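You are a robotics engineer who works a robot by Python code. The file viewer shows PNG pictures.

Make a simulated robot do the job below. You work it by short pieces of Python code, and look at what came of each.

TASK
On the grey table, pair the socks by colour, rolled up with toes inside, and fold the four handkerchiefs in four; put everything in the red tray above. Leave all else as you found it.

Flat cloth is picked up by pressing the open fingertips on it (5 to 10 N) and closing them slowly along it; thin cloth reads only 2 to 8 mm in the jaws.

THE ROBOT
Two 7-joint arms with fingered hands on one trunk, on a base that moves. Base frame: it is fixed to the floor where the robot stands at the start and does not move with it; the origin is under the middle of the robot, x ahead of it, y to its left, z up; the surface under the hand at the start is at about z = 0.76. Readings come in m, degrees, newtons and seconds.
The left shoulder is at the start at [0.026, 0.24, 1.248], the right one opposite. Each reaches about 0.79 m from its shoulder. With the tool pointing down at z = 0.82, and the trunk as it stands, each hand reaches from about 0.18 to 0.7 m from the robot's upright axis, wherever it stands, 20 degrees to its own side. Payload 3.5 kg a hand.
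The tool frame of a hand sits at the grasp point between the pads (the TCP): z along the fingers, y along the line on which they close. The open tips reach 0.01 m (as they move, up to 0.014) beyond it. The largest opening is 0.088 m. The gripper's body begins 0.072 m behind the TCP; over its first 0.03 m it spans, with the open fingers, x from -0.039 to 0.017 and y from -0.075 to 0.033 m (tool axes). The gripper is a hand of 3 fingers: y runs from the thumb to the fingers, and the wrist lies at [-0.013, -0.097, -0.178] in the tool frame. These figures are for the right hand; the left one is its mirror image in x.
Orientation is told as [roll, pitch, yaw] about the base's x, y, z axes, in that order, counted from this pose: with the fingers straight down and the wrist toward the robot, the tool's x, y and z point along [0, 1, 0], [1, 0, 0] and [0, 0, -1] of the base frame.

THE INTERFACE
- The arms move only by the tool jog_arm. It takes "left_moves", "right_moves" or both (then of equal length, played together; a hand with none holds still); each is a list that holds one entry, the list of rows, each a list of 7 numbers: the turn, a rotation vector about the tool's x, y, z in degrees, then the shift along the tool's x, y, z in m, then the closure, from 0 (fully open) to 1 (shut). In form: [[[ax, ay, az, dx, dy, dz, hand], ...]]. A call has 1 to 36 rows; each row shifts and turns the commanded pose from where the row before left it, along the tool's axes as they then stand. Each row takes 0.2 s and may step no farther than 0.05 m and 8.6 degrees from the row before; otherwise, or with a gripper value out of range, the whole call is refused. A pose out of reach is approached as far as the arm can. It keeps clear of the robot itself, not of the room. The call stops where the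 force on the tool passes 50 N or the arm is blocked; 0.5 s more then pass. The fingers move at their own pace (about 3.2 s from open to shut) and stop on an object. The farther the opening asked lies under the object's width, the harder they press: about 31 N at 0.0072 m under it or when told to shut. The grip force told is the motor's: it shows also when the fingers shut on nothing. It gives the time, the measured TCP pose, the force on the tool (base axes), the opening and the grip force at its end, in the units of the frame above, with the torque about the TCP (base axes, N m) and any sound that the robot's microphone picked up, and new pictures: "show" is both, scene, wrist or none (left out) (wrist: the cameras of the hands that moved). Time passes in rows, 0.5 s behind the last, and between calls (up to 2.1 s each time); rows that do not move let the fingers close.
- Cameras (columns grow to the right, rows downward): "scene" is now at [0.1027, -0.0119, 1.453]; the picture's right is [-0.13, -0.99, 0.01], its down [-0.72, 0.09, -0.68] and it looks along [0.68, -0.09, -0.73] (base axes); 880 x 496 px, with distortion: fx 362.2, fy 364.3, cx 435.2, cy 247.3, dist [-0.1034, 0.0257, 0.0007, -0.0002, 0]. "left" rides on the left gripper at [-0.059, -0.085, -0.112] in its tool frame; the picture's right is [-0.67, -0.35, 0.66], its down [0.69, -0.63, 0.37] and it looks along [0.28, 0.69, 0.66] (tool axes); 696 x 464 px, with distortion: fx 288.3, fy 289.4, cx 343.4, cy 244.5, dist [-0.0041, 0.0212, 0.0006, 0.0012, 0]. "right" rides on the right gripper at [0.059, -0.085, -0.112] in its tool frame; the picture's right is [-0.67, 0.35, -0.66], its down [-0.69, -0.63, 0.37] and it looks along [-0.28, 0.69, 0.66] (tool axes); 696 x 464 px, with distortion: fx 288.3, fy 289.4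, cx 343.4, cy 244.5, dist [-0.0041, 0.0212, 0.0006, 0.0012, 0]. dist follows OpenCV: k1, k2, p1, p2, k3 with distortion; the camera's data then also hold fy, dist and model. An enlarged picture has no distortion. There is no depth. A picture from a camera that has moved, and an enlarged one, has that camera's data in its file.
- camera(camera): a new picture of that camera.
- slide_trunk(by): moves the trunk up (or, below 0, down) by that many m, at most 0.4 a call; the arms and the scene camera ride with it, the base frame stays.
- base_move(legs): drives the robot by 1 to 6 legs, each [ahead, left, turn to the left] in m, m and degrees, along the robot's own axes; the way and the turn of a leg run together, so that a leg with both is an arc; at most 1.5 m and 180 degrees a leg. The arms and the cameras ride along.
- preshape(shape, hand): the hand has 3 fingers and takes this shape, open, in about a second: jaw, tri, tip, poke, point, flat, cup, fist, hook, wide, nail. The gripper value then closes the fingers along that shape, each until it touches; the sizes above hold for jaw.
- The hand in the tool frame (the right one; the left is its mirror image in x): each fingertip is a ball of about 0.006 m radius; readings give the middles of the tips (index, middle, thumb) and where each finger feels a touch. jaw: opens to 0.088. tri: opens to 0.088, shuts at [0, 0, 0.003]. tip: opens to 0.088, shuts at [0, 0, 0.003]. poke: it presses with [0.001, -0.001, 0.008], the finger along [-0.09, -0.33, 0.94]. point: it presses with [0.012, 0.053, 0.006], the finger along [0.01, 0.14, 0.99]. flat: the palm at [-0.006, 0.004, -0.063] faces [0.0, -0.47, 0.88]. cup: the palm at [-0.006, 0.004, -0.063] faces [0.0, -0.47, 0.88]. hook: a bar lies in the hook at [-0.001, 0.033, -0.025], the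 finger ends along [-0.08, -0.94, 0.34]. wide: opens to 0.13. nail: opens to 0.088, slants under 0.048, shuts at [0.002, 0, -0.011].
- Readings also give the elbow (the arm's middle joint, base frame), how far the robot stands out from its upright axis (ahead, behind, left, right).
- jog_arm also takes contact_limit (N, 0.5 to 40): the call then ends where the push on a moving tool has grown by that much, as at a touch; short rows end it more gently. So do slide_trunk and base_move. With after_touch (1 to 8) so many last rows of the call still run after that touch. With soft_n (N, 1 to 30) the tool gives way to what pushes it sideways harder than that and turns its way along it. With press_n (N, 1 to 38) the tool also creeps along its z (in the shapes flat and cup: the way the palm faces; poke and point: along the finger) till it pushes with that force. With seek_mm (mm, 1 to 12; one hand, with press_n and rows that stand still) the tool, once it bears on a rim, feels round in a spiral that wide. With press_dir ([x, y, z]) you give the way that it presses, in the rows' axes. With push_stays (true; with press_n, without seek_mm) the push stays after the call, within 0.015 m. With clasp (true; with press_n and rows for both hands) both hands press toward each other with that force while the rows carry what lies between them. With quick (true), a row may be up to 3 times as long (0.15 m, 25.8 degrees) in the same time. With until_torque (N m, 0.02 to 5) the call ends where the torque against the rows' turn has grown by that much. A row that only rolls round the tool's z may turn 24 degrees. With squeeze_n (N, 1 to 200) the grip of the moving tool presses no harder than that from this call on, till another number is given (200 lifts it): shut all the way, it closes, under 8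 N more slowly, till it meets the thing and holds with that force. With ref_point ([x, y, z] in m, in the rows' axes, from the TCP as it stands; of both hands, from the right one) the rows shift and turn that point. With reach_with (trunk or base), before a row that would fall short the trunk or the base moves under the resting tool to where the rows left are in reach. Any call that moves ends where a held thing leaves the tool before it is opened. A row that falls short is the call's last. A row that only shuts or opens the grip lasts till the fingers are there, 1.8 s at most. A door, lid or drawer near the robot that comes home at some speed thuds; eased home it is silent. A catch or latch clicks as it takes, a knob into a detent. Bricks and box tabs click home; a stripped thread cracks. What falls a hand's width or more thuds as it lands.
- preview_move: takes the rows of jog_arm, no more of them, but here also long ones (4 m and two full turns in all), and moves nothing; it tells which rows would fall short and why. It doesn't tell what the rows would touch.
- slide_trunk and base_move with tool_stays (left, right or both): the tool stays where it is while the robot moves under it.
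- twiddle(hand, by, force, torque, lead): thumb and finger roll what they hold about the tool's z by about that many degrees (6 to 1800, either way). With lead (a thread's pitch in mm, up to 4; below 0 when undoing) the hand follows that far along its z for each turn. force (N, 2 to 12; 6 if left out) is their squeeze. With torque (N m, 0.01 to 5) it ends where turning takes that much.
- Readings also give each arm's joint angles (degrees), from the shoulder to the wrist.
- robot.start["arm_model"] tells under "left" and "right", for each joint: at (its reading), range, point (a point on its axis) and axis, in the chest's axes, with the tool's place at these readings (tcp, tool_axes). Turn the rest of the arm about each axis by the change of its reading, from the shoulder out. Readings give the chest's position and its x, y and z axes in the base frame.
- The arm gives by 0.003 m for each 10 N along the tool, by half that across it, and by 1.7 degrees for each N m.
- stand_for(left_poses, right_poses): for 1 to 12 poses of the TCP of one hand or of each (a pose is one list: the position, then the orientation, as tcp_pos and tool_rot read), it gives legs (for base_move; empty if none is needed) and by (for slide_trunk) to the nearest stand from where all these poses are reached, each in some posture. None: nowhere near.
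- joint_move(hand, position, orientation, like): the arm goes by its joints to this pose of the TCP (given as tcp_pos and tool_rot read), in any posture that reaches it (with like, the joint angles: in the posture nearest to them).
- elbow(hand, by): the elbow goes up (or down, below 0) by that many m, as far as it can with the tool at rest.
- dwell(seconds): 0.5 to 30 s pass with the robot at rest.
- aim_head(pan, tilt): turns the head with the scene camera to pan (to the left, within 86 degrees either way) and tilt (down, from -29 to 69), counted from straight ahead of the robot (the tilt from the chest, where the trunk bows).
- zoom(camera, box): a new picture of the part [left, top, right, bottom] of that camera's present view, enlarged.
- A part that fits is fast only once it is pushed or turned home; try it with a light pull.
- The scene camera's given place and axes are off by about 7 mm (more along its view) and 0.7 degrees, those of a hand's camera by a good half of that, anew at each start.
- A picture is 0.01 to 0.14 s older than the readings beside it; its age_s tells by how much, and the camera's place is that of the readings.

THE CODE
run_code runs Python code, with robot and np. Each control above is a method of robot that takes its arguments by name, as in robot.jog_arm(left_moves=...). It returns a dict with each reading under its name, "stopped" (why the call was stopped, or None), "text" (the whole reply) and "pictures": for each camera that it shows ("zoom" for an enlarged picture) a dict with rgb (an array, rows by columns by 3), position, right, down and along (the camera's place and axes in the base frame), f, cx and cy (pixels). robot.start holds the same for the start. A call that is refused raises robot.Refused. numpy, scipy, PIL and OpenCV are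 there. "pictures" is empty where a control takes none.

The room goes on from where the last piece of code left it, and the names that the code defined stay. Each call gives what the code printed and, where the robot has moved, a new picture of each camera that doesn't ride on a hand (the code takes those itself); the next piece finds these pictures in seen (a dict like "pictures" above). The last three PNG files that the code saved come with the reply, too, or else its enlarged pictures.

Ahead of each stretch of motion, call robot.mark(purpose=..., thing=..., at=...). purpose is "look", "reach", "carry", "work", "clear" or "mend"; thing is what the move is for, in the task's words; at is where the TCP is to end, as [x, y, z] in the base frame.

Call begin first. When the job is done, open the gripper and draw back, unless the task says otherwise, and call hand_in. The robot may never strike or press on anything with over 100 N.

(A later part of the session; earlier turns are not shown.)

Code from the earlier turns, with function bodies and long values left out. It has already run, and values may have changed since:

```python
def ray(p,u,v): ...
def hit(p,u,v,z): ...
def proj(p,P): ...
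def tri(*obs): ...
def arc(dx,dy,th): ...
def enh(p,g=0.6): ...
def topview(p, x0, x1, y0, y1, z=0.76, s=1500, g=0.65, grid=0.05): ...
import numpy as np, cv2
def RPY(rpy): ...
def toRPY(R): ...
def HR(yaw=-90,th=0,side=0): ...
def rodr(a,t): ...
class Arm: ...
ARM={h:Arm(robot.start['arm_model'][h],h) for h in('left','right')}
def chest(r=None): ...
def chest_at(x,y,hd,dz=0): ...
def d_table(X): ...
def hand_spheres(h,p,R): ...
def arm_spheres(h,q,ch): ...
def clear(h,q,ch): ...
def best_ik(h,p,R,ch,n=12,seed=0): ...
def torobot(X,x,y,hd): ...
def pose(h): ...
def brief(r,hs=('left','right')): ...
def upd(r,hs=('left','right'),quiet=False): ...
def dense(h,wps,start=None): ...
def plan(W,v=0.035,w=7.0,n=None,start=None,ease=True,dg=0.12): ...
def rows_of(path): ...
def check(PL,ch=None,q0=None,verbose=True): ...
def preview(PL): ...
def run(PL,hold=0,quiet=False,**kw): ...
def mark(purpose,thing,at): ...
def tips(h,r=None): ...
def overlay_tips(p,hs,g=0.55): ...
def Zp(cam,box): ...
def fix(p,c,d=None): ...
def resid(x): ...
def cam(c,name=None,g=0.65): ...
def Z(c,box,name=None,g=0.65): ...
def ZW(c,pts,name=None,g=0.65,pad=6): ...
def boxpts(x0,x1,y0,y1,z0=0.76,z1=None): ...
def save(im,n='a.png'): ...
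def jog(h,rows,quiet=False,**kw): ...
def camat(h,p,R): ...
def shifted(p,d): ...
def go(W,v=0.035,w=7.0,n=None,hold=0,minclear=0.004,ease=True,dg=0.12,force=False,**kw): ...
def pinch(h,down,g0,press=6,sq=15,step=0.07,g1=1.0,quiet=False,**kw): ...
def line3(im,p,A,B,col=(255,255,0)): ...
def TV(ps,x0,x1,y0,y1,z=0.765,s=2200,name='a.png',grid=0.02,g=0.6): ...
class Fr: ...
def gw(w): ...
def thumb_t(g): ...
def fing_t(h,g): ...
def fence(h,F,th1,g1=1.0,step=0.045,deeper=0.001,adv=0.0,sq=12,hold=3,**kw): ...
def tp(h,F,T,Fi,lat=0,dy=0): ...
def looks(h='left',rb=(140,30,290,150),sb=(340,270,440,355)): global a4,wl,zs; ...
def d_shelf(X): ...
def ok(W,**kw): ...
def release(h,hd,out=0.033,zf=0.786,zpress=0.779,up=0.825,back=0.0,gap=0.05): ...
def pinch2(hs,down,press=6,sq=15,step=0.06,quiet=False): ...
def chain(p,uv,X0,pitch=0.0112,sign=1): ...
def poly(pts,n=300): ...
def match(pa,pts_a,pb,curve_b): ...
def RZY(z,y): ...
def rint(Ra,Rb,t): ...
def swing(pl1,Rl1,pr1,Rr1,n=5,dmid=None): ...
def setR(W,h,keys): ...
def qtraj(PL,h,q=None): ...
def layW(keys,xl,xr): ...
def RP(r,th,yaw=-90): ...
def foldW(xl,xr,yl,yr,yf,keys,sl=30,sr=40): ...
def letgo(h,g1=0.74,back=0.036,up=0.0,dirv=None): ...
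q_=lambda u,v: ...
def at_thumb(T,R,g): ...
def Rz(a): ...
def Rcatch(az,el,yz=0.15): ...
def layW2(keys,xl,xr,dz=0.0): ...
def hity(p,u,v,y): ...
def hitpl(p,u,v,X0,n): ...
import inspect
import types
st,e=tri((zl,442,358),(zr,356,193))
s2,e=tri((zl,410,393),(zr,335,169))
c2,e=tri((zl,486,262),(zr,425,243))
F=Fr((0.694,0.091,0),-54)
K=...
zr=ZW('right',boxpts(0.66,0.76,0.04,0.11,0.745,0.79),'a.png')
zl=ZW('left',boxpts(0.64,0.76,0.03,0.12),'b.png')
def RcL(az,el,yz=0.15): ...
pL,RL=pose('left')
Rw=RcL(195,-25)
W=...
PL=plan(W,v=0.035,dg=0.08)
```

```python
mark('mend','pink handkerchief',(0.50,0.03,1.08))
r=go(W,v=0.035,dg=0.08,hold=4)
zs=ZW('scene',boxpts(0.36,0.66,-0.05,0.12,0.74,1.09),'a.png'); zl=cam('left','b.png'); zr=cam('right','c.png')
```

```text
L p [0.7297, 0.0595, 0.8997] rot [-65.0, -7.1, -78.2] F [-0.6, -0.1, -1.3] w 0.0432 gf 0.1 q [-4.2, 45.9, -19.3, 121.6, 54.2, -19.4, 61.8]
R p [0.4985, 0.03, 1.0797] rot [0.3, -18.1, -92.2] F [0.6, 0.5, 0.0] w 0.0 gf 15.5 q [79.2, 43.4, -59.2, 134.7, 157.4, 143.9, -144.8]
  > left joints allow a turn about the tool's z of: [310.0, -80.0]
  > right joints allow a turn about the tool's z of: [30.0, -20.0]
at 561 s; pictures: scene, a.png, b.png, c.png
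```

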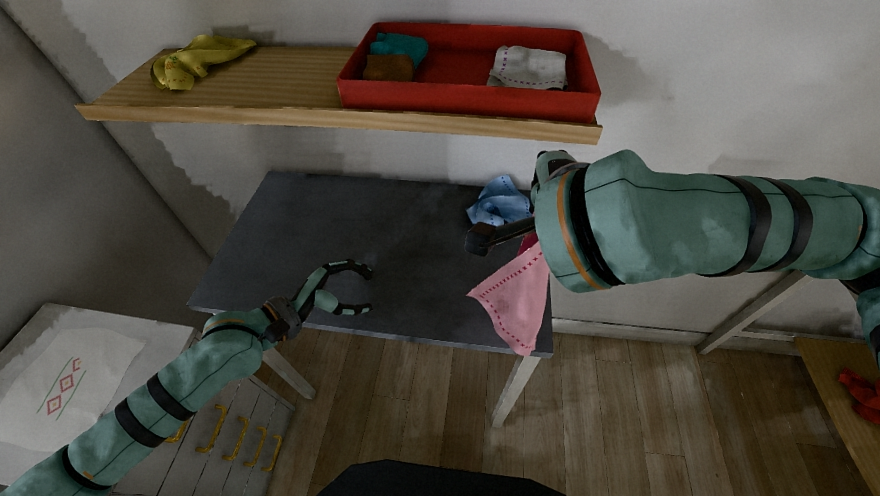

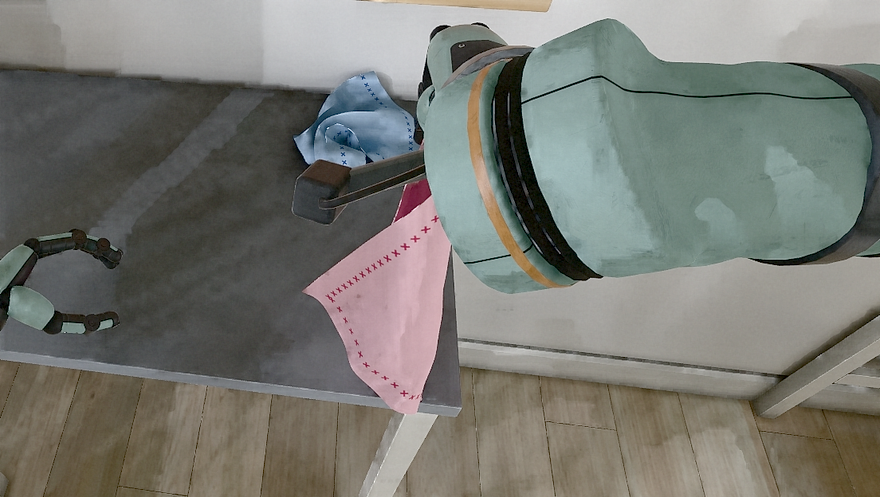

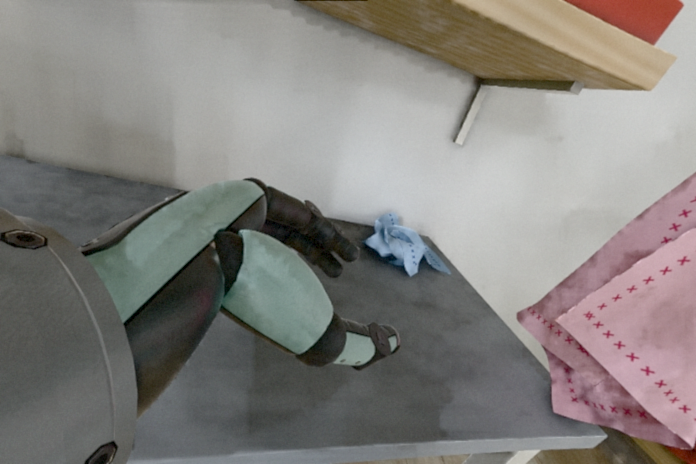

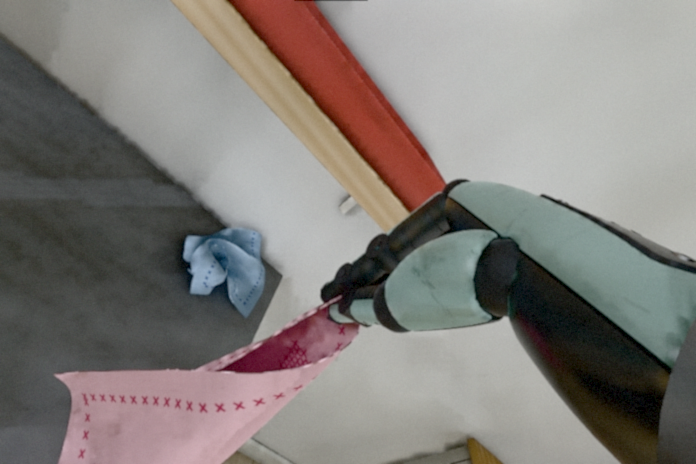

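```python
zl2=Z('left',[480,160,696,464],'a.png'); zr2=Z('right',[30,270,380,464],'b.png'); zs2=Z('scene',[450,220,570,365],'c.png')
print(tri((zl,556,321),(zr,56,376),(zs,304,291)))
o,d=ray(zl,517,316); P=pose('right')[0]
for t in np.arange(0.24,0.36,0.02):
    X=o+d*t; print(X.round(3),np.linalg.norm(X-P).round(3),proj(zr,X).round(),proj(zs,X).round())
```

```text
(array([0.5691, 0.0437, 0.8898]), [0.0086, 0.0052, 0.0036])
[0.604 0.051 0.887] 0.221 [[-28. 371.]] [[262. 300.]]
[0.589 0.041 0.878] 0.221 [[ 18. 373.]] [[280. 297.]]
[0.573 0.031 0.87 ] 0.222 [[ 55. 375.]] [[299. 294.]]
[0.558 0.021 0.862] 0.226 [[ 85. 377.]] [[316. 291.]]
[0.543 0.011 0.854] 0.231 [[110. 379.]] [[333. 288.]]
[0.527 0.001 0.846] 0.238 [[132. 380.]] [[349. 286.]]
at 562 s; pictures: a.png, b.png, c.png
```

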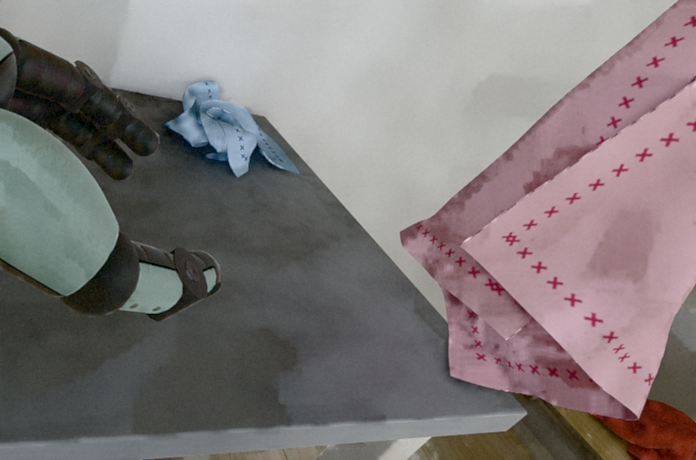

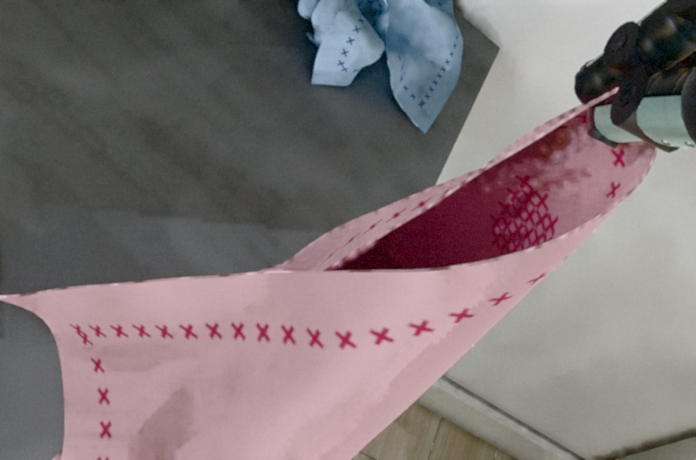

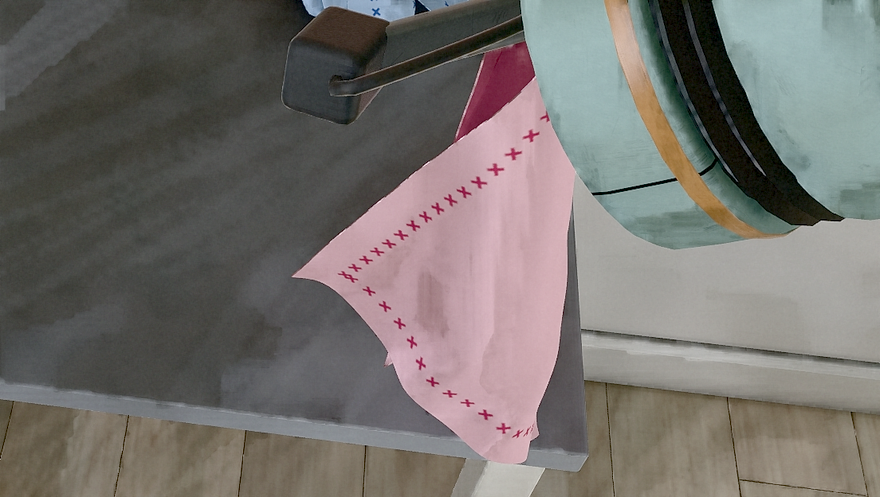

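```python
zl2=Z('left',[480,230,696,374],'a.png'); zr2=Z('right',[10,330,210,464],'b.png'); zs2=Z('scene',[450,255,560,317],'c.png')
```

```text
at 562 s; pictures: a.png, b.png, c.png
```

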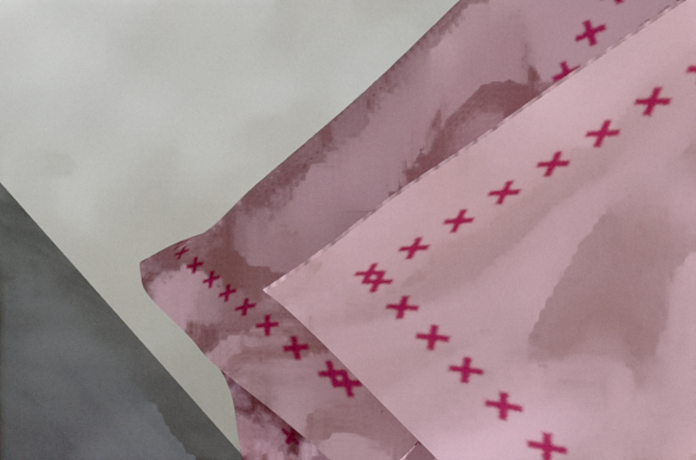

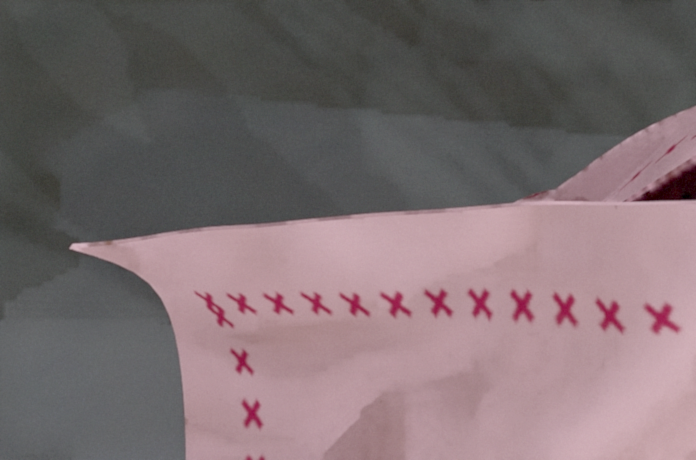

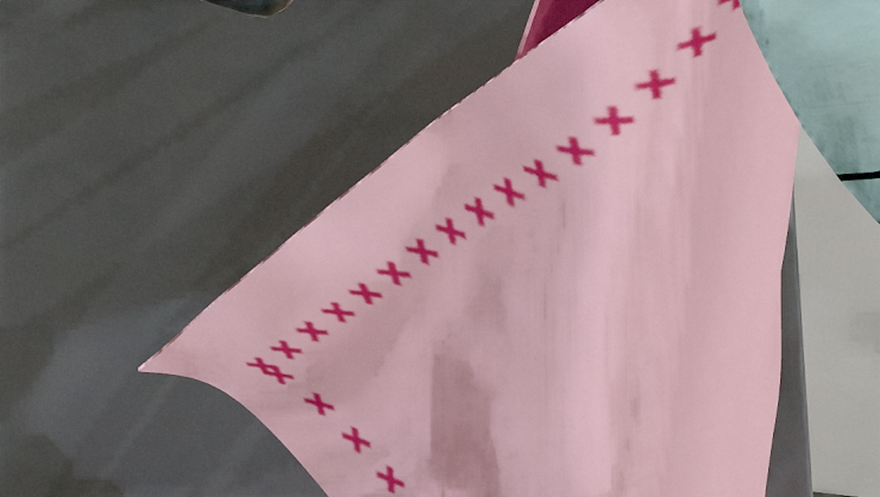

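```python
C={}
for nm,a,b,c in [('tip',(264,290),(70,247),(138,369)),('st',(373,277),(213,310),(269,371)),('u3',(504,192),(317,302),(339,312)),('u6',(652,101),(439,303),(422,251)),('d2',(432,338),(252,413),(356,439))]:
    C[nm],e=tri((zl2,*a),(zr2,*b),(zs2,*c)); print(nm,C[nm].round(4),e, tri((zl2,*a),(zr2,*b))[0].round(4),tri((zl2,*a),(zs2,*c))[0].round(4))
C['d3'],e=tri((zl2,466,370),(zs2,390,480)); print(C['d3'],e)
u=C['u3']-C['st']; u/=np.linalg.norm(u); d=C['d2']-C['st']; d/=np.linalg.norm(d); print(u,d,np.cross(u,d),(u+d)/np.linalg.norm(u+d))
```

```text
tip [0.5725 0.056  0.8886] [0.0014, 0.0013, 0.001] [0.5718 0.0555 0.8886] [0.5734 0.056  0.8891]
st [0.547  0.0578 0.8969] [0.0013, 0.0013, 0.0012] [0.5462 0.0572 0.8968] [0.5481 0.0579 0.8973]
u3 [0.5364 0.0599 0.9249] [0.0012, 0.0012, 0.0012] [0.5355 0.0593 0.925 ] [0.5375 0.0601 0.9252]
u6 [0.5243 0.0622 0.9522] [0.0012, 0.0015, 0.0014] [0.5231 0.0615 0.9522] [0.5256 0.0624 0.9524]
d2 [0.5288 0.0658 0.8879] [0.001, 0.0012, 0.001] [0.5279 0.0653 0.8876] [0.5299 0.0658 0.8882]
[0.5227 0.0716 0.8846] [0.0009, 0.0009]
[-0.3537  0.0686  0.9328] [-0.8341  0.3642 -0.4143] [-0.3681 -0.9246 -0.0716] [-0.8693  0.3167  0.3795]
at 562 s; pictures: none, as the robot has not moved
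```

```python
Rc=RcL(178,5,0.08)
T=np.array([0.551,0.0575,0.8955])-Rc[:,2]*0.003
W={'left':[(T-Rc[:,2]*0.10,rint(pose('left')[1],Rc,0.7),0.58),(T-Rc[:,2]*0.035,Rc,0.66)]}
print(ok(W,v=0.025)); PL=plan(W,v=0.025); _=check(PL); print(qtraj(PL,'left')[::2].round())
```

```text
(True, 0.069, 'every row is in reach')
left rows 8 clear shelf/table/wall [0.205 0.069 0.385] at [0 8 7] ikerr 0.0002 qend [ 31.  45. -68.  98.  46.  34.  69.]
arm-arm 0.226 at 8
[[ -4.  46. -20. 121.  54. -19.  62.]
 [  6.  53. -35. 115.  62.  -0.  55.]
 [ 24.  55. -60. 106.  54.  25.  63.]
 [ 29.  49. -66. 100.  48.  31.  67.]
 [ 31.  45. -68.  98.  46.  34.  69.]]
at 562 s; pictures: scene
```

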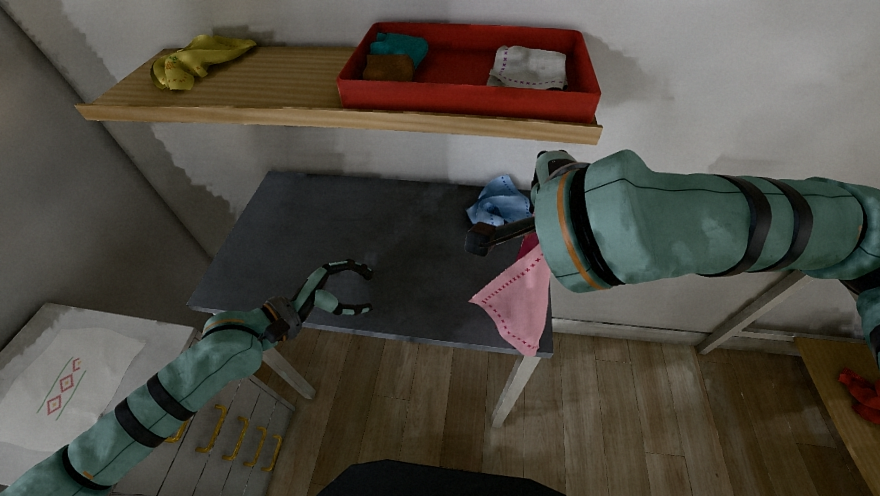

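```python
mark('reach','pink handkerchief corner',T)
r=go(W,v=0.025,hold=1)
bx=boxpts(0.51,0.61,0.01,0.10,0.85,0.93)
zl2=ZW('left',bx,'a.png'); zr2=ZW('right',bx,'b.png'); zs2=ZW('scene',bx,'c.png')
print(proj(zl2,[C['tip'],C['st']]).round(),proj(zr2,[C['tip'],C['st']]).round(),proj(zs2,[C['tip'],C['st']]).round())
```

```text
L p [0.589, 0.0565, 0.8921] rot [-95.0, -4.3, -91.7] F [-0.7, 1.2, -2.8] w 0.0306 gf 0.0 q [30.0, 44.8, -66.9, 98.2, 45.6, 33.0, 69.5]
  > left joints allow a turn about the tool's z of: [360.0, -150.0]
[[324. 235.]
 [381. 242.]] [[138. 303.]
 [239. 348.]] [[395. 252.]
 [482. 253.]]
at 564 s; pictures: scene, a.png, b.png, c.png
```

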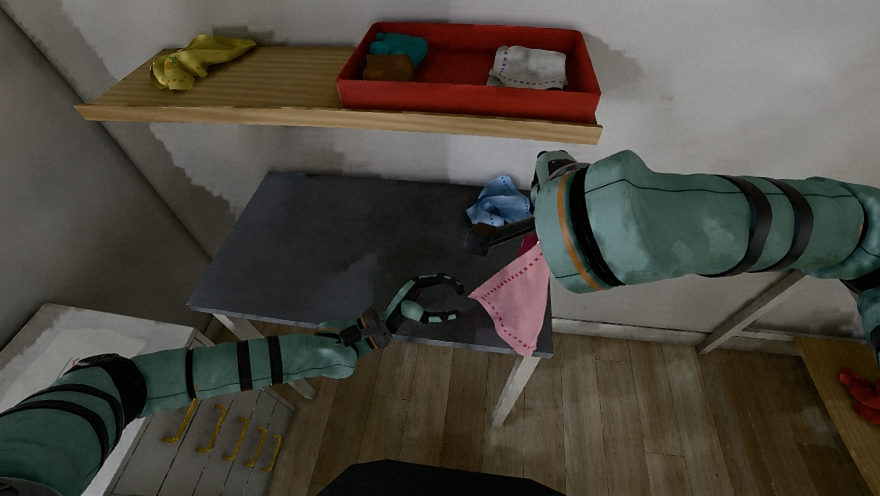

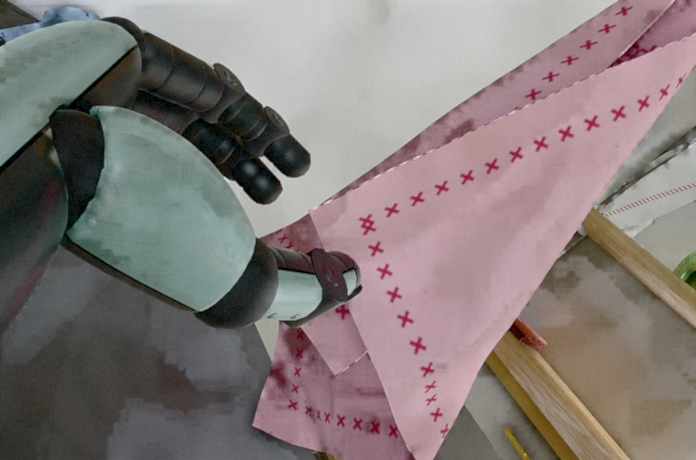

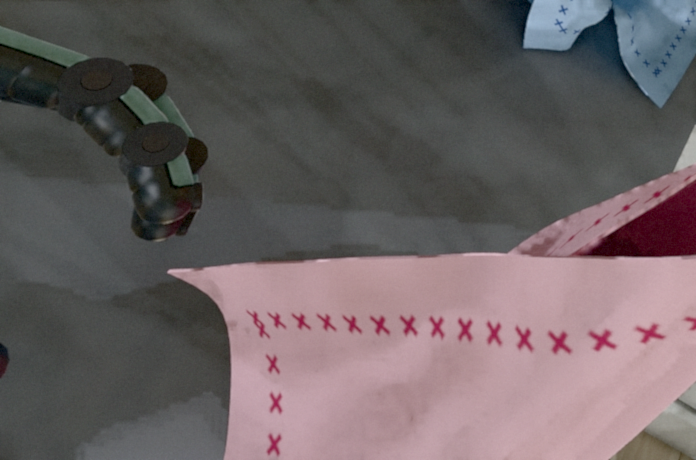

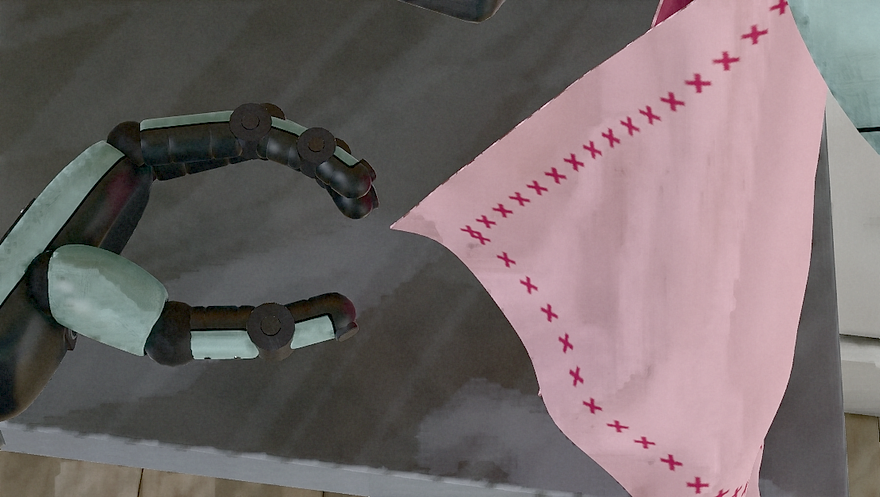

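```python
a,e=tri((zl2,367,223),(zr2,258,324),(zs2,475,235)); print(a,e); b,e=tri((zl2,309,211),(zr2,167,271),(zs2,390,228)); print(b,e)
T=np.array([0.5505,0.0545,0.8955])-Rc[:,2]*0.003
W={'left':[(T-Rc[:,2]*0.015,Rc,0.66),(T,Rc,0.72),(T,Rc,1.0)]}
r=go(W,v=0.012,dg=0.07,ease=False,hold=3,squeeze_n=15)
zl2=ZW('left',bx,'a.png'); zr2=ZW('right',bx,'b.png'); zs2=ZW('scene',bx,'c.png')
```

```text
[0.5488 0.0512 0.8969] [0.0014, 0.0014, 0.001]
[0.5741 0.0475 0.8889] [0.001, 0.001, 0.0008]
L p [0.5533, 0.054, 0.8951] rot [-95.0, -4.7, -91.7] F [-1.8, -0.1, -3.9] w 0.0053 gf 14.9 q [29.7, 38.9, -64.8, 97.0, 48.1, 28.3, 66.2]
  > left joints allow a turn about the tool's z of: [360.0, -150.0]
at 571 s; pictures: scene, a.png, b.png, c.png
```

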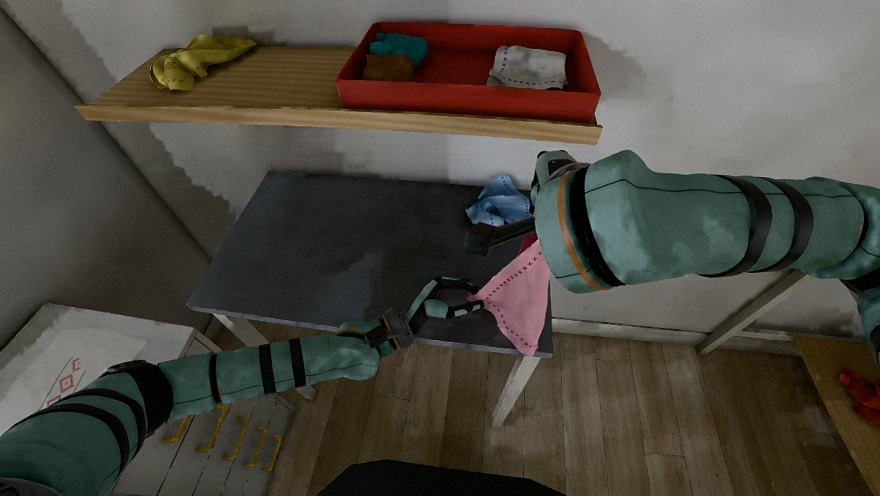

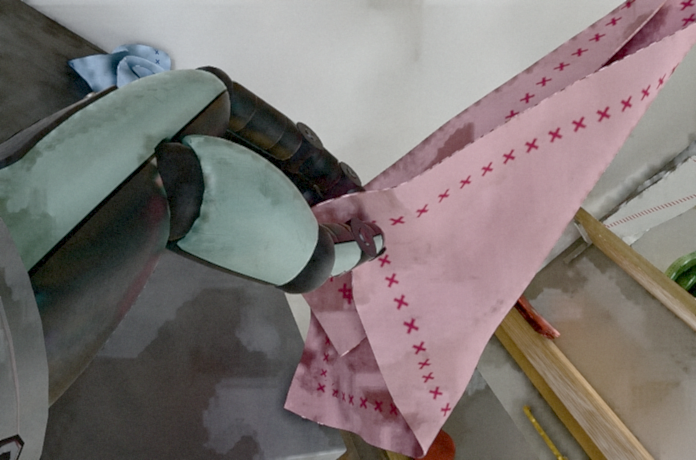

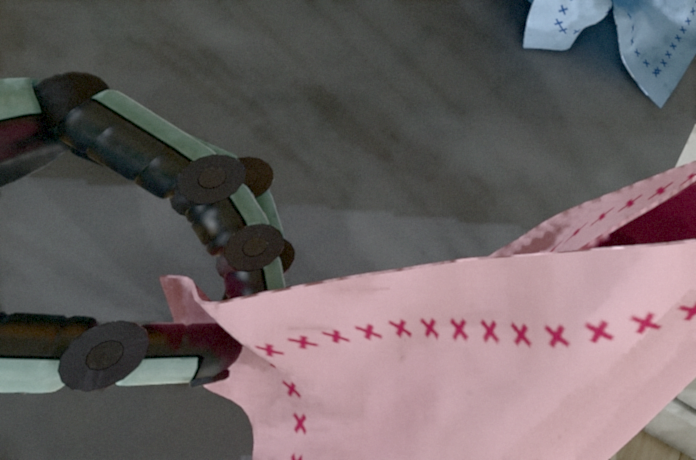

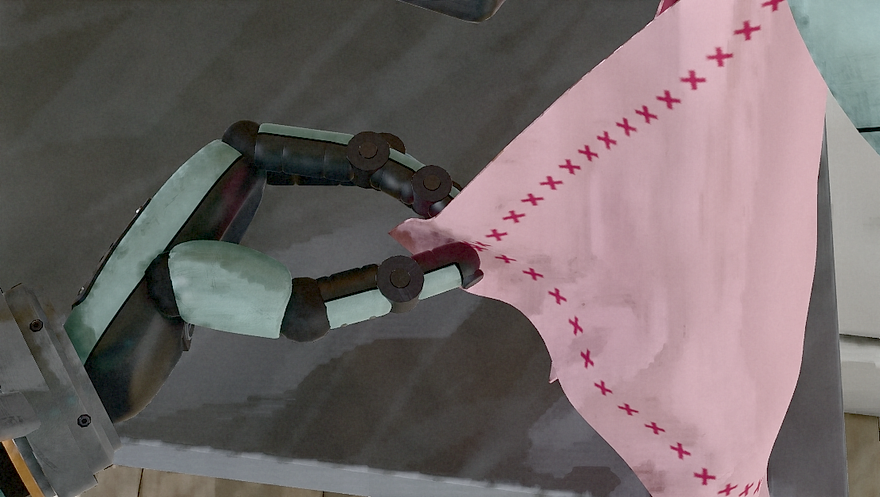

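```python
Rr=Rcatch(0,-15,0.15)
W=swing((0.64,0.03,1.075),HR(-88,18,-8),(0.555,0.035,0.90),Rr,n=6,dmid=0.19)
print(ok(W,v=0.03)); PL=plan(W,v=0.03); _=check(PL); print(qtraj(PL,'left')[::3].round()); print(qtraj(PL,'right')[::3].round())
```

```text
(False, 0.07, 'right hand would fall short: row 7, 8, 9, 10, 11, 12, 13, 14, 15 (row 7: joint 5, 7 at its end (1 is at the shoulder); short by 0.017 m and 6.0 degree')
left rows 15 clear shelf/table/wall [0.131 0.07  0.383] at [13  0  0] ikerr 0.0002 qend [  54.   28.  -35.  137.   80. -154.  132.]
right rows 15 clear shelf/table/wall [0.116 0.179 0.373] at [ 5 15  5] ikerr 0.1080 qend [   2.  -21.  -13.  124.  162.   87. -170.]
arm-arm 0.076 at 15
[[  30.   39.  -65.   96.   48.   29.   66.]
 [  14.   41.  -40.  113.   62.   -6.   55.]
 [   8.   35.  -21.  129.   51.  -46.   74.]
 [  20.   38.  -20.  140.   51.  -82.   93.]
 [  41.   35.  -28.  141.   63. -122.  113.]
 [  54.   28.  -35.  137.   80. -154.  132.]]
[[  79.   43.  -59.  135.  157.  144. -145.]
 [  53.   43.  -38.  139.  162.  124. -146.]
 [  23.   14.  -12.  137.  162.  109. -170.]
 [  11.   -1.  -11.  134.  162.   97. -170.]
 [   4.  -15.  -12.  128.  162.   89. -170.]
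 [   2.  -21.  -13.  124.  162.   87. -170.]]
at 574 s; pictures: scene
```

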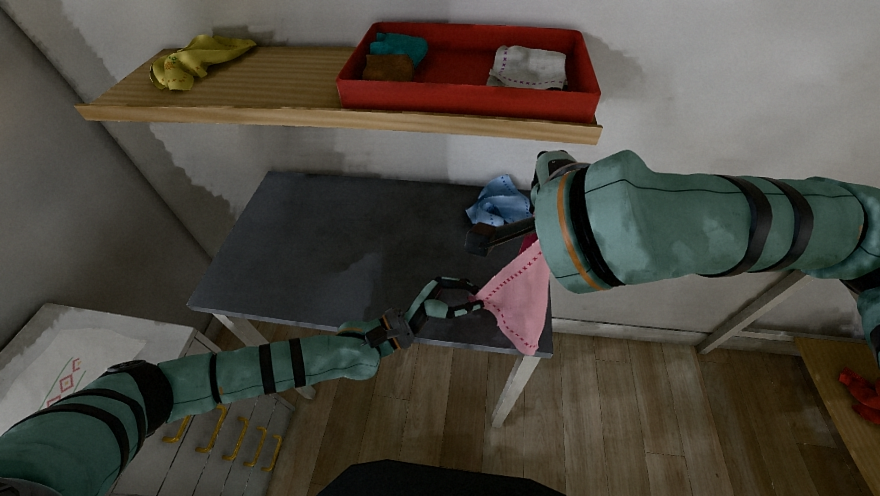

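```python
print([j['range'] for j in robot.start['arm_model']['right']['joints']] if 'joints' in robot.start['arm_model']['right'] else robot.start['arm_model']['right'].keys())
R0=pose('right')[1]
def trial(keys,end=(0.555,0.035,0.90),dm=0.19):
    W=swing((0.64,0.03,1.075),HR(-88,18,-8),end,keys[-1][1],n=6,dmid=dm); setR(W,'right',keys)
    o=ok(W,v=0.03); PL=plan(W,v=0.03); q=qtraj(PL,'right'); print(o,q[len(q)//2].round(),q[-1].round()); return W
for nm,keys in [('a',[(0,R0),(0.5,HR(-75,25,0)),(1,HR(-60,35,30))]),
                ('b',[(0,R0),(0.5,HR(-92,5,10)),(1,Rcatch(0,-30))]),
                ('c',[(0,R0),(0.5,HR(-60,10,0)),(1,Rcatch(0,-30))]),
                ('d',[(0,R0),(0.5,HR(-100,18,20)),(1,Rcatch(-20,-30))]),
                ('e',[(0,R0),(0.5,HR(-90,-10,30)),(1,Rcatch(0,-20,-0.2))]),
                ('f',[(0,R0),(0.5,HR(-110,0,20)),(1,Rcatch(-20,-20,0))])]:
    print(nm,end=' '); trial(keys)
```

```text
dict_keys(['at', 'range', 'point', 'axis', 'slides', 'tcp', 'tool_axes'])
a (False, -0.055, 'left hand would fall short: row 17, 18, 19, 20, 21, 22, 23, 24, 25 (row 17: the arm is stretched; short by 0.012 m and 4.0 degrees; no clear posture r') [103.  37. -94. 125. 162. 162. -94.] [ 66.  24. -73. 111. 156. 145. -61.]
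b (False, -0.055, 'left hand would fall short: row 17, 18, 19, 20, 21, 22, 23, 24, 25, 26, 27, 28, 29, 30, 31, 32, 33, 34, 35 (row 17: the arm is stretched; short by 0.0') [ 80.  35. -74. 106. 162. 162. -86.] [ 45.  52. -71. 115. 158.  26. -47.]
c (False, -0.055, 'left hand would fall short: row 16, 17, 18, 19, 20, 21, 22, 23, 24, 25, 26, 27, 28, 29, 30 (row 16: the arm is stretched; short by 0.008 m and 3.0 deg') [ 96.  35. -91. 118. 162. 162. -95.] [ 43.  51. -69. 115. 162.  26. -51.]
d (False, -0.055, 'left hand would fall short: row 18, 19, 20, 21, 22, 23, 24, 25, 26, 27, 28, 29, 30, 31, 32, 33, 34 (row 18: the arm is stretched; short by 0.008 m and') [ 79.  38. -72. 113. 162. 162. -70.] [ 48.  47. -80. 121. 137.  65. -43.]
e (False, -0.055, 'left hand would fall short: row 18, 19, 20, 21, 22, 23, 24, 25, 26, 27, 28, 29, 30, 31, 32, 33, 34 (row 18: the arm is stretched; short by 0.006 m and') [  69.   37.  -56.  108.  162.  162. -109.] [   7.  -21.   -5.  121.  162.  100. -169.]
f (False, -0.055, 'left hand would fall short: row 18, 19, 20, 21, 22, 23, 24, 25, 26, 27, 28, 29, 30, 31, 32, 33, 34, 35, 36 (row 18: the arm is stretched; short by 0.0') [ 70.  35. -60. 104. 162. 162. -80.] [ 28.  41. -61. 119. 139.  51. -44.]
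at 581 s; pictures: scene
```

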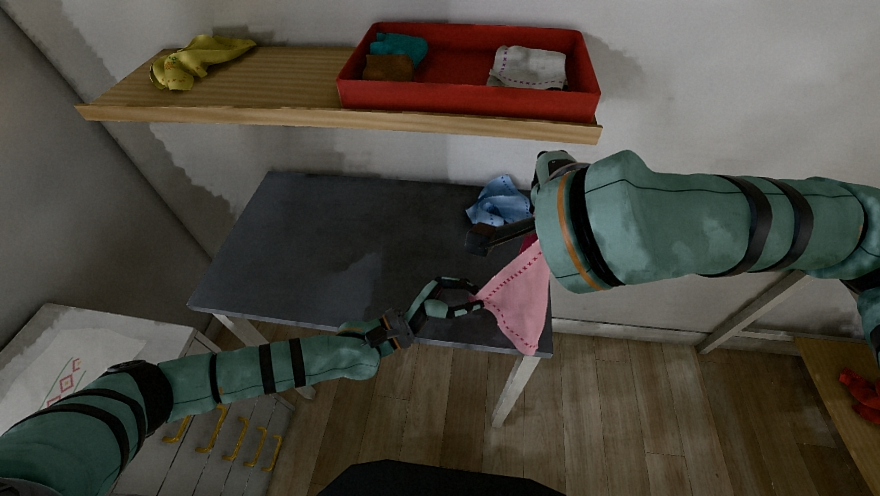

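```python
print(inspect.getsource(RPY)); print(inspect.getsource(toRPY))
import builtins,dis
used={}
for k,v in list(globals().items()):
    if isinstance(v,types.FunctionType) and v.__globals__ is globals():
        def gn(c):
            s={i.argval for i in dis.get_instructions(c) if i.opname=='LOAD_GLOBAL'}
            for x_ in c.co_consts:
                if isinstance(x_,types.CodeType): s|=gn(x_)
            return s
        for n_ in gn(v.__code__):
            if not hasattr(builtins,n_) and not isinstance(globals().get(n_),(types.FunctionType,types.ModuleType,type)): used.setdefault(n_,[]).append(k)
print(used)
```

```text
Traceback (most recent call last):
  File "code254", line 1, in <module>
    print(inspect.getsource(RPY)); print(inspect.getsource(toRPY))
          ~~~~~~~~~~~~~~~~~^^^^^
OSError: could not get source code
at 581 s; pictures: none, as the robot has not moved
```

```python
import builtins,dis
used={}
def gn(c):
    s={i.argval for i in dis.get_instructions(c) if i.opname=='LOAD_GLOBAL'}
    for x_ in c.co_consts:
        if isinstance(x_,types.CodeType): s|=gn(x_)
    return s
for k_,v_ in list(globals().items()):
    if isinstance(v_,types.FunctionType) and v_.__globals__ is globals():
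        for n_ in gn(v_.__code__):
            if not hasattr(builtins,n_) and not isinstance(globals().get(n_),(types.FunctionType,types.ModuleType,type)): used.setdefault(n_,[]).append(k_)
print(used)
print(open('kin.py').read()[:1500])
```

```text
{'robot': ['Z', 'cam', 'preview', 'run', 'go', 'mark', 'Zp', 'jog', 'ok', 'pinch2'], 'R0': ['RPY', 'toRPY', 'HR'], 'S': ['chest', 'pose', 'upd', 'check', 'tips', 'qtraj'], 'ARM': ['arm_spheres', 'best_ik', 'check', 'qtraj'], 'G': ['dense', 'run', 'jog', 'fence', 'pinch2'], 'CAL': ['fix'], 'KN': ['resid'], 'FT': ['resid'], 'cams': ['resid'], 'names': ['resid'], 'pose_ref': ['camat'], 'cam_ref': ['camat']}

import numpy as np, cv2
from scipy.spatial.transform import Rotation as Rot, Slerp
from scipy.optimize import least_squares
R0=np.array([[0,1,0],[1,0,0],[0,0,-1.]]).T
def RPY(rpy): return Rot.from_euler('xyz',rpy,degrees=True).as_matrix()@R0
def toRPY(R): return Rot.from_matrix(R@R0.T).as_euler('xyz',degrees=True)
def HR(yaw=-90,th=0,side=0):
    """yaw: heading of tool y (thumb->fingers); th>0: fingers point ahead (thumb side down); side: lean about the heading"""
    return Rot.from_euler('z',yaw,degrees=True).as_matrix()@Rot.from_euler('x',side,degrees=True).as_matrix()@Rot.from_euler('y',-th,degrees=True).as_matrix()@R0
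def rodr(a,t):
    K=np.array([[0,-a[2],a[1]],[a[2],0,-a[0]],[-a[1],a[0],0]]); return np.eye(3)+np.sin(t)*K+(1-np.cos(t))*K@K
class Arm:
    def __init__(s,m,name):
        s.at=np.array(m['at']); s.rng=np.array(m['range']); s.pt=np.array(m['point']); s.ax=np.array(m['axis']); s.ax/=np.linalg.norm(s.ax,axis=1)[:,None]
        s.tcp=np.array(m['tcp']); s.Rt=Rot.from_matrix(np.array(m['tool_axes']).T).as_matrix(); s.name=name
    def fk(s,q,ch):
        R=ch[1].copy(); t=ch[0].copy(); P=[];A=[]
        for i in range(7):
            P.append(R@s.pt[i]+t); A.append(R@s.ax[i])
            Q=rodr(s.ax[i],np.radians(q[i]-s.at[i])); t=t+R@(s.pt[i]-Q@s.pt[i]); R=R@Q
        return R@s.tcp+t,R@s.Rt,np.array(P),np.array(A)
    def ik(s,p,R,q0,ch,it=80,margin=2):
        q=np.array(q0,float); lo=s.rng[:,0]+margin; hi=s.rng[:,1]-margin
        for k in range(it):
at 581 s; pictures: none, as the robot has not moved
```

```python
R0=np.array([[0,1,0],[1,0,0],[0,0,-1.]]).T
print(ARM['right'].rng.tolist())
Rs0=pose('right')[1]; print(toRPY(Rs0))
def trial(keys,end=(0.555,0.035,0.90),dm=0.19):
    W=swing((0.64,0.03,1.075),HR(-88,18,-8),end,keys[-1][1],n=6,dmid=dm); setR(W,'right',keys)
    o=ok(W,v=0.03); PL=plan(W,v=0.03); q=qtraj(PL,'right'); print(o,q[len(q)//2].round(),q[-1].round()); return W
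for nm,keys in [('a',[(0,Rs0),(0.5,HR(-75,25,0)),(1,HR(-60,35,30))]),
                ('b',[(0,Rs0),(0.5,HR(-92,5,10)),(1,Rcatch(0,-30))]),
                ('d',[(0,Rs0),(0.5,HR(-100,18,20)),(1,Rcatch(-20,-30))]),
                ('f',[(0,Rs0),(0.5,HR(-110,0,20)),(1,Rcatch(-20,-20,0))])]:
    print(nm,end=' '); trial(keys)
```

```text
[[-66.0, 170.0], [-23.0, 147.0], [-147.0, 147.0], [2.0, 144.0], [-164.0, 164.0], [-164.0, 164.0], [-172.0, 172.0]]
[  0.3 -18.1 -92.2]
a (True, 0.07, 'every row is in reach') [  41.   50.  -49.  138.  160.   91. -140.] [  24.   38.  -49.  120.  162.   39. -112.]
b (False, 0.07, 'right hand would fall short: row 11, 12, 13, 14, 15, 16 (row 11: joint 5, 7 at its end (1 is at the shoulder); short by 0.011 m and 5.0 degrees; anoth') [  39.   34.  -31.  132.  162.  121. -156.] [   4.  -15.  -16.  122.  162.   86. -170.]
d (True, 0.07, 'every row is in reach') [  41.   43.  -48.  137.  149.  112. -122.] [ 15.  28. -43. 120. 158.  50. -90.]
f (False, 0.07, 'right hand would fall short: row 12, 13, 14, 15 (row 12: joint 5 at its end (1 is at the shoulder); short by 0.015 m and 6.0 degrees; another posture ') [  38.   37.  -36.  133.  161.  118. -128.] [  9.  24. -39. 118. 160.  40. -82.]
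at 585 s; pictures: scene
```

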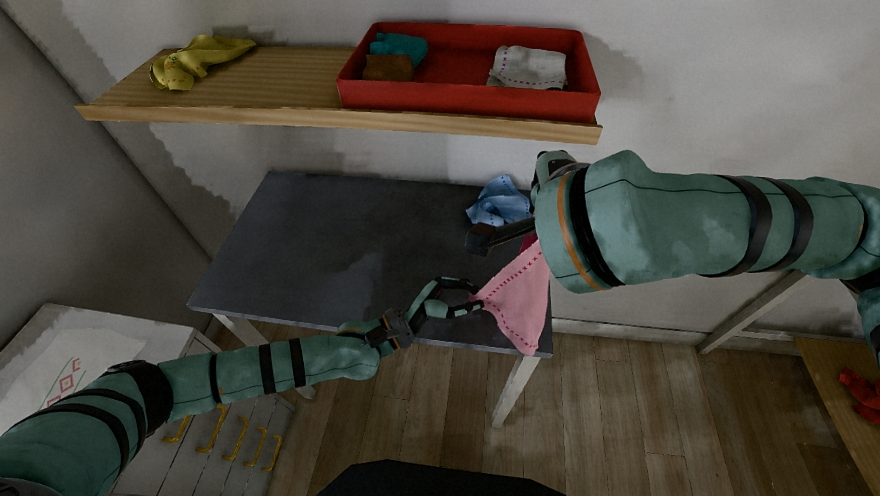

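```python
W=swing((0.64,0.03,1.075),HR(-88,18,-8),(0.55,0.035,0.905),Rcatch(-20,-30),n=6,dmid=0.19); setR(W,'right',[(0,Rs0),(0.5,HR(-100,18,20)),(1,Rcatch(-20,-30))])
mark('mend','pink handkerchief',(0.64,0.03,1.075))
r=go(W,v=0.03,hold=2)
zs=ZW('scene',boxpts(0.48,0.78,-0.05,0.12,0.74,1.05),'a.png'); zl=cam('left','b.png'); zr=cam('right','c.png')
```

```text
L p [0.6391, 0.0311, 1.0746] rot [-8.2, -17.7, -85.3] F [-1.5, -2.5, -3.5] w 0.0053 gf 14.4 q [54.8, 29.3, -36.3, 137.0, 81.7, -155.5, 134.8]
R p [0.5495, 0.0354, 0.9054] rot [59.7, -6.2, -106.2] F [-0.6, 0.6, 2.9] w 0.0 gf 15.1 q [15.8, 30.1, -43.2, 121.9, 158.0, 50.9, -88.6]
  > left joints allow a turn about the tool's z of: [340.0, 0.0]
  > right joints allow a turn about the tool's z of: [160.0, -360.0]
at 592 s; pictures: scene, a.png, b.png, c.png
```

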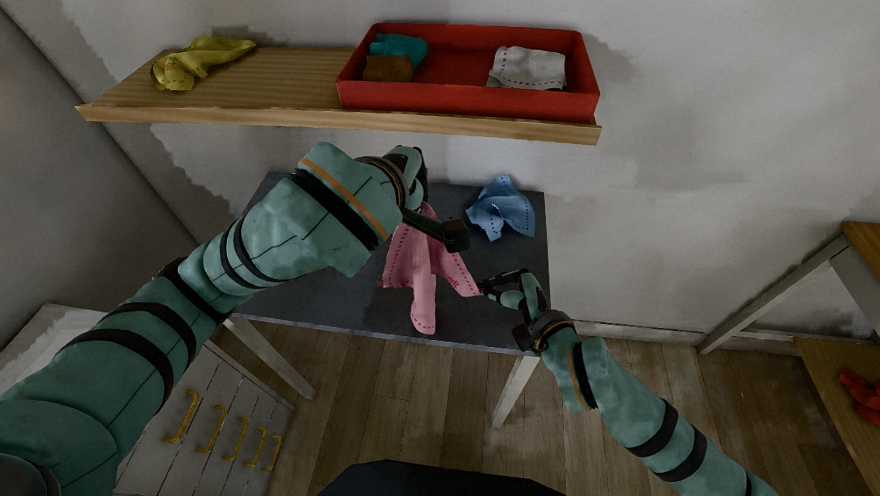

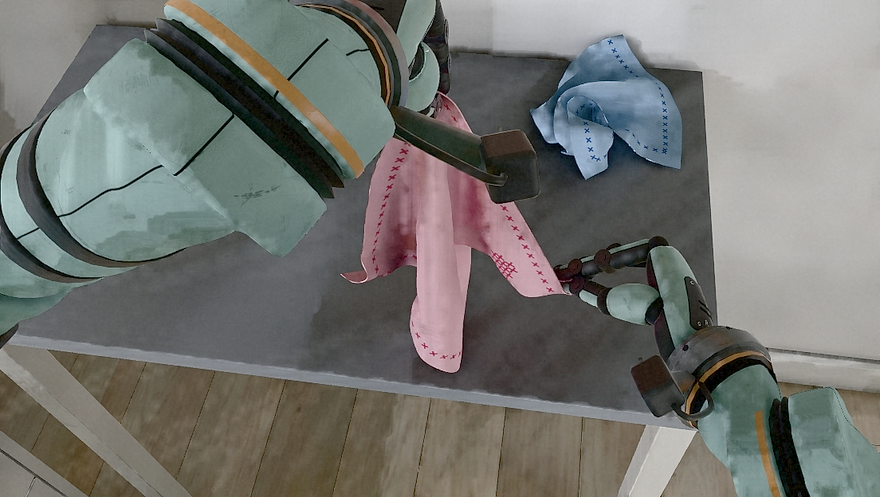

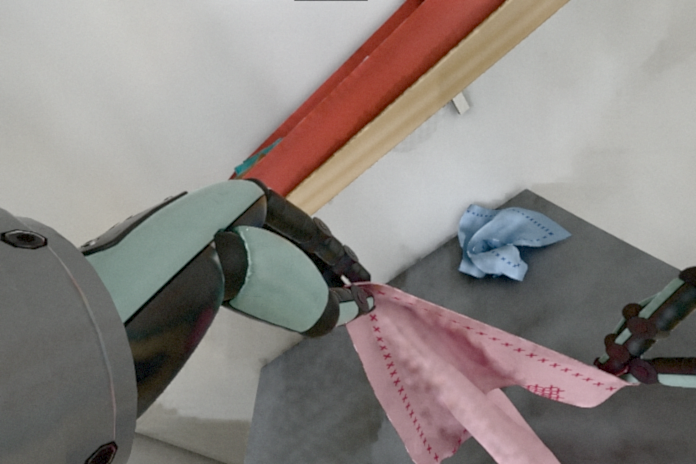

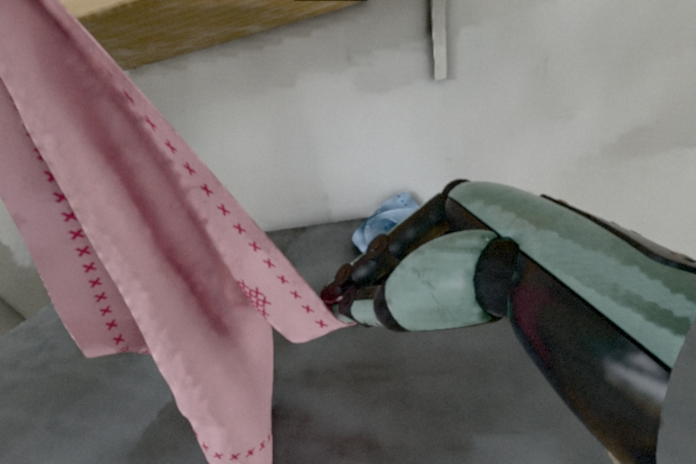

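```python
pR,RR=pose('right')
W={'right':[(pR+[0.004,0,-0.002],RR,0.7),(pR-RR[:,2]*0.02+[0,0,-0.004],RR,0.55),(pR-RR[:,2]*0.04+[0,0,-0.025],Rcatch(-15,-15),0.55)]}
print(ok(W,v=0.015,dg=0.08))
mark('mend','pink handkerchief corner',W['right'][-1][0])
r=go(W,v=0.015,dg=0.08,hold=6)
zs=ZW('scene',boxpts(0.48,0.78,-0.05,0.12,0.74,1.05),'a.png'); zl=cam('left','b.png'); zr=cam('right','c.png')
```

```text
(True, 0.118, 'every row is in reach')
R p [0.5179, 0.047, 0.8999] rot [74.7, -8.1, -102.7] F [-1.3, -0.3, 3.1] w 0.0375 gf 0.1 q [9.4, 37.4, -41.0, 116.4, 151.9, 17.8, -56.4]
  > right joints allow a turn about the tool's z of: [40.0, -250.0]
at 598 s; pictures: scene, a.png, b.png, c.png
```

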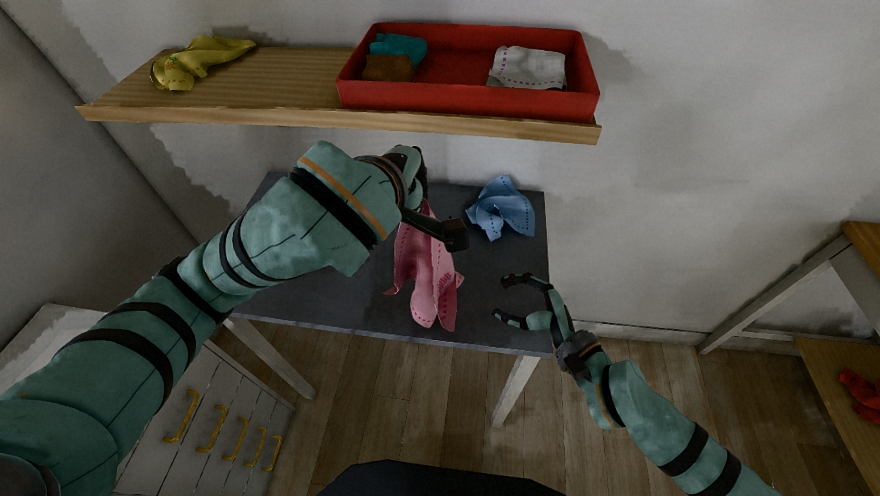

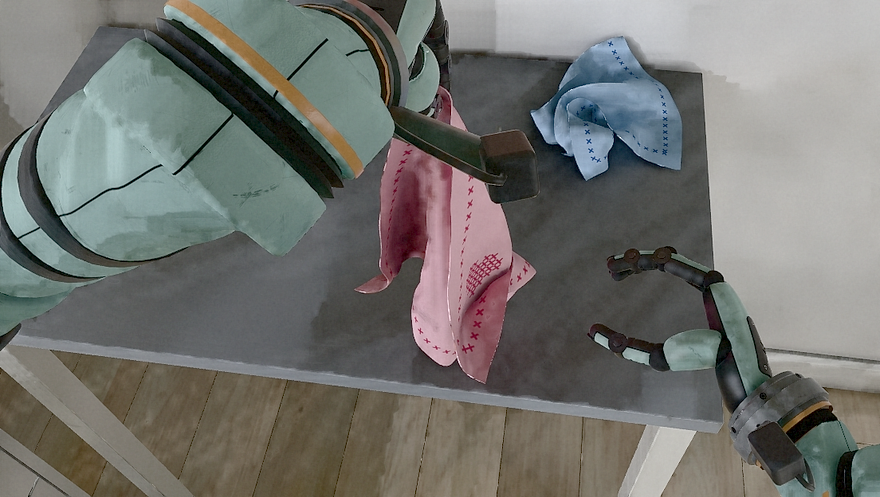

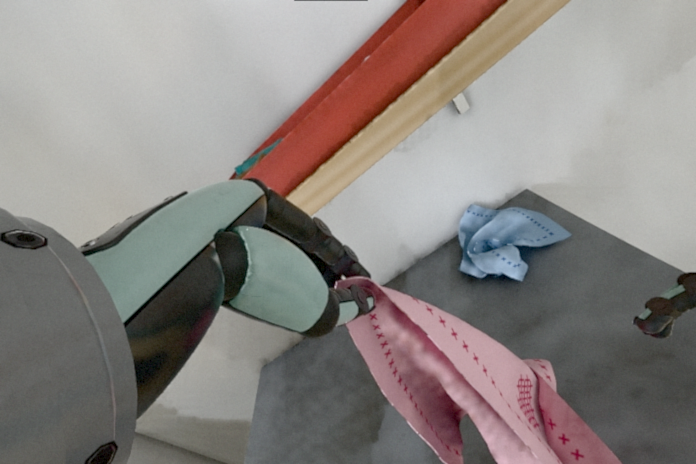

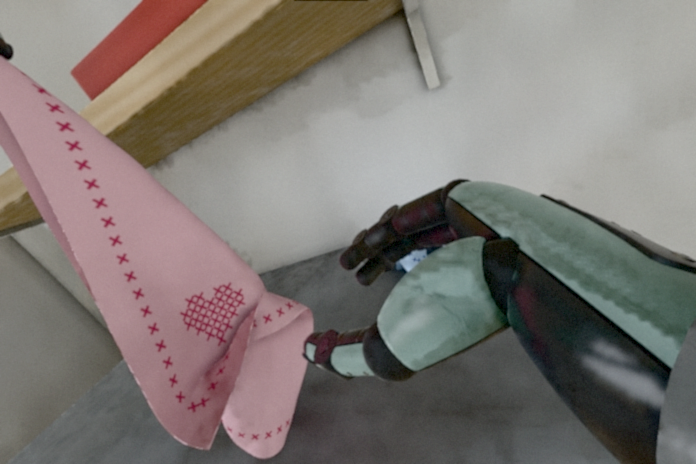

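```python
zr2=Z('right',[90,270,381,464],'a.png'); zs2=Z('scene',[380,250,530,345],'b.png'); zl2=Z('left',[400,300,646,464],'c.png')
```

```text
at 598 s; pictures: a.png, b.png, c.png
```

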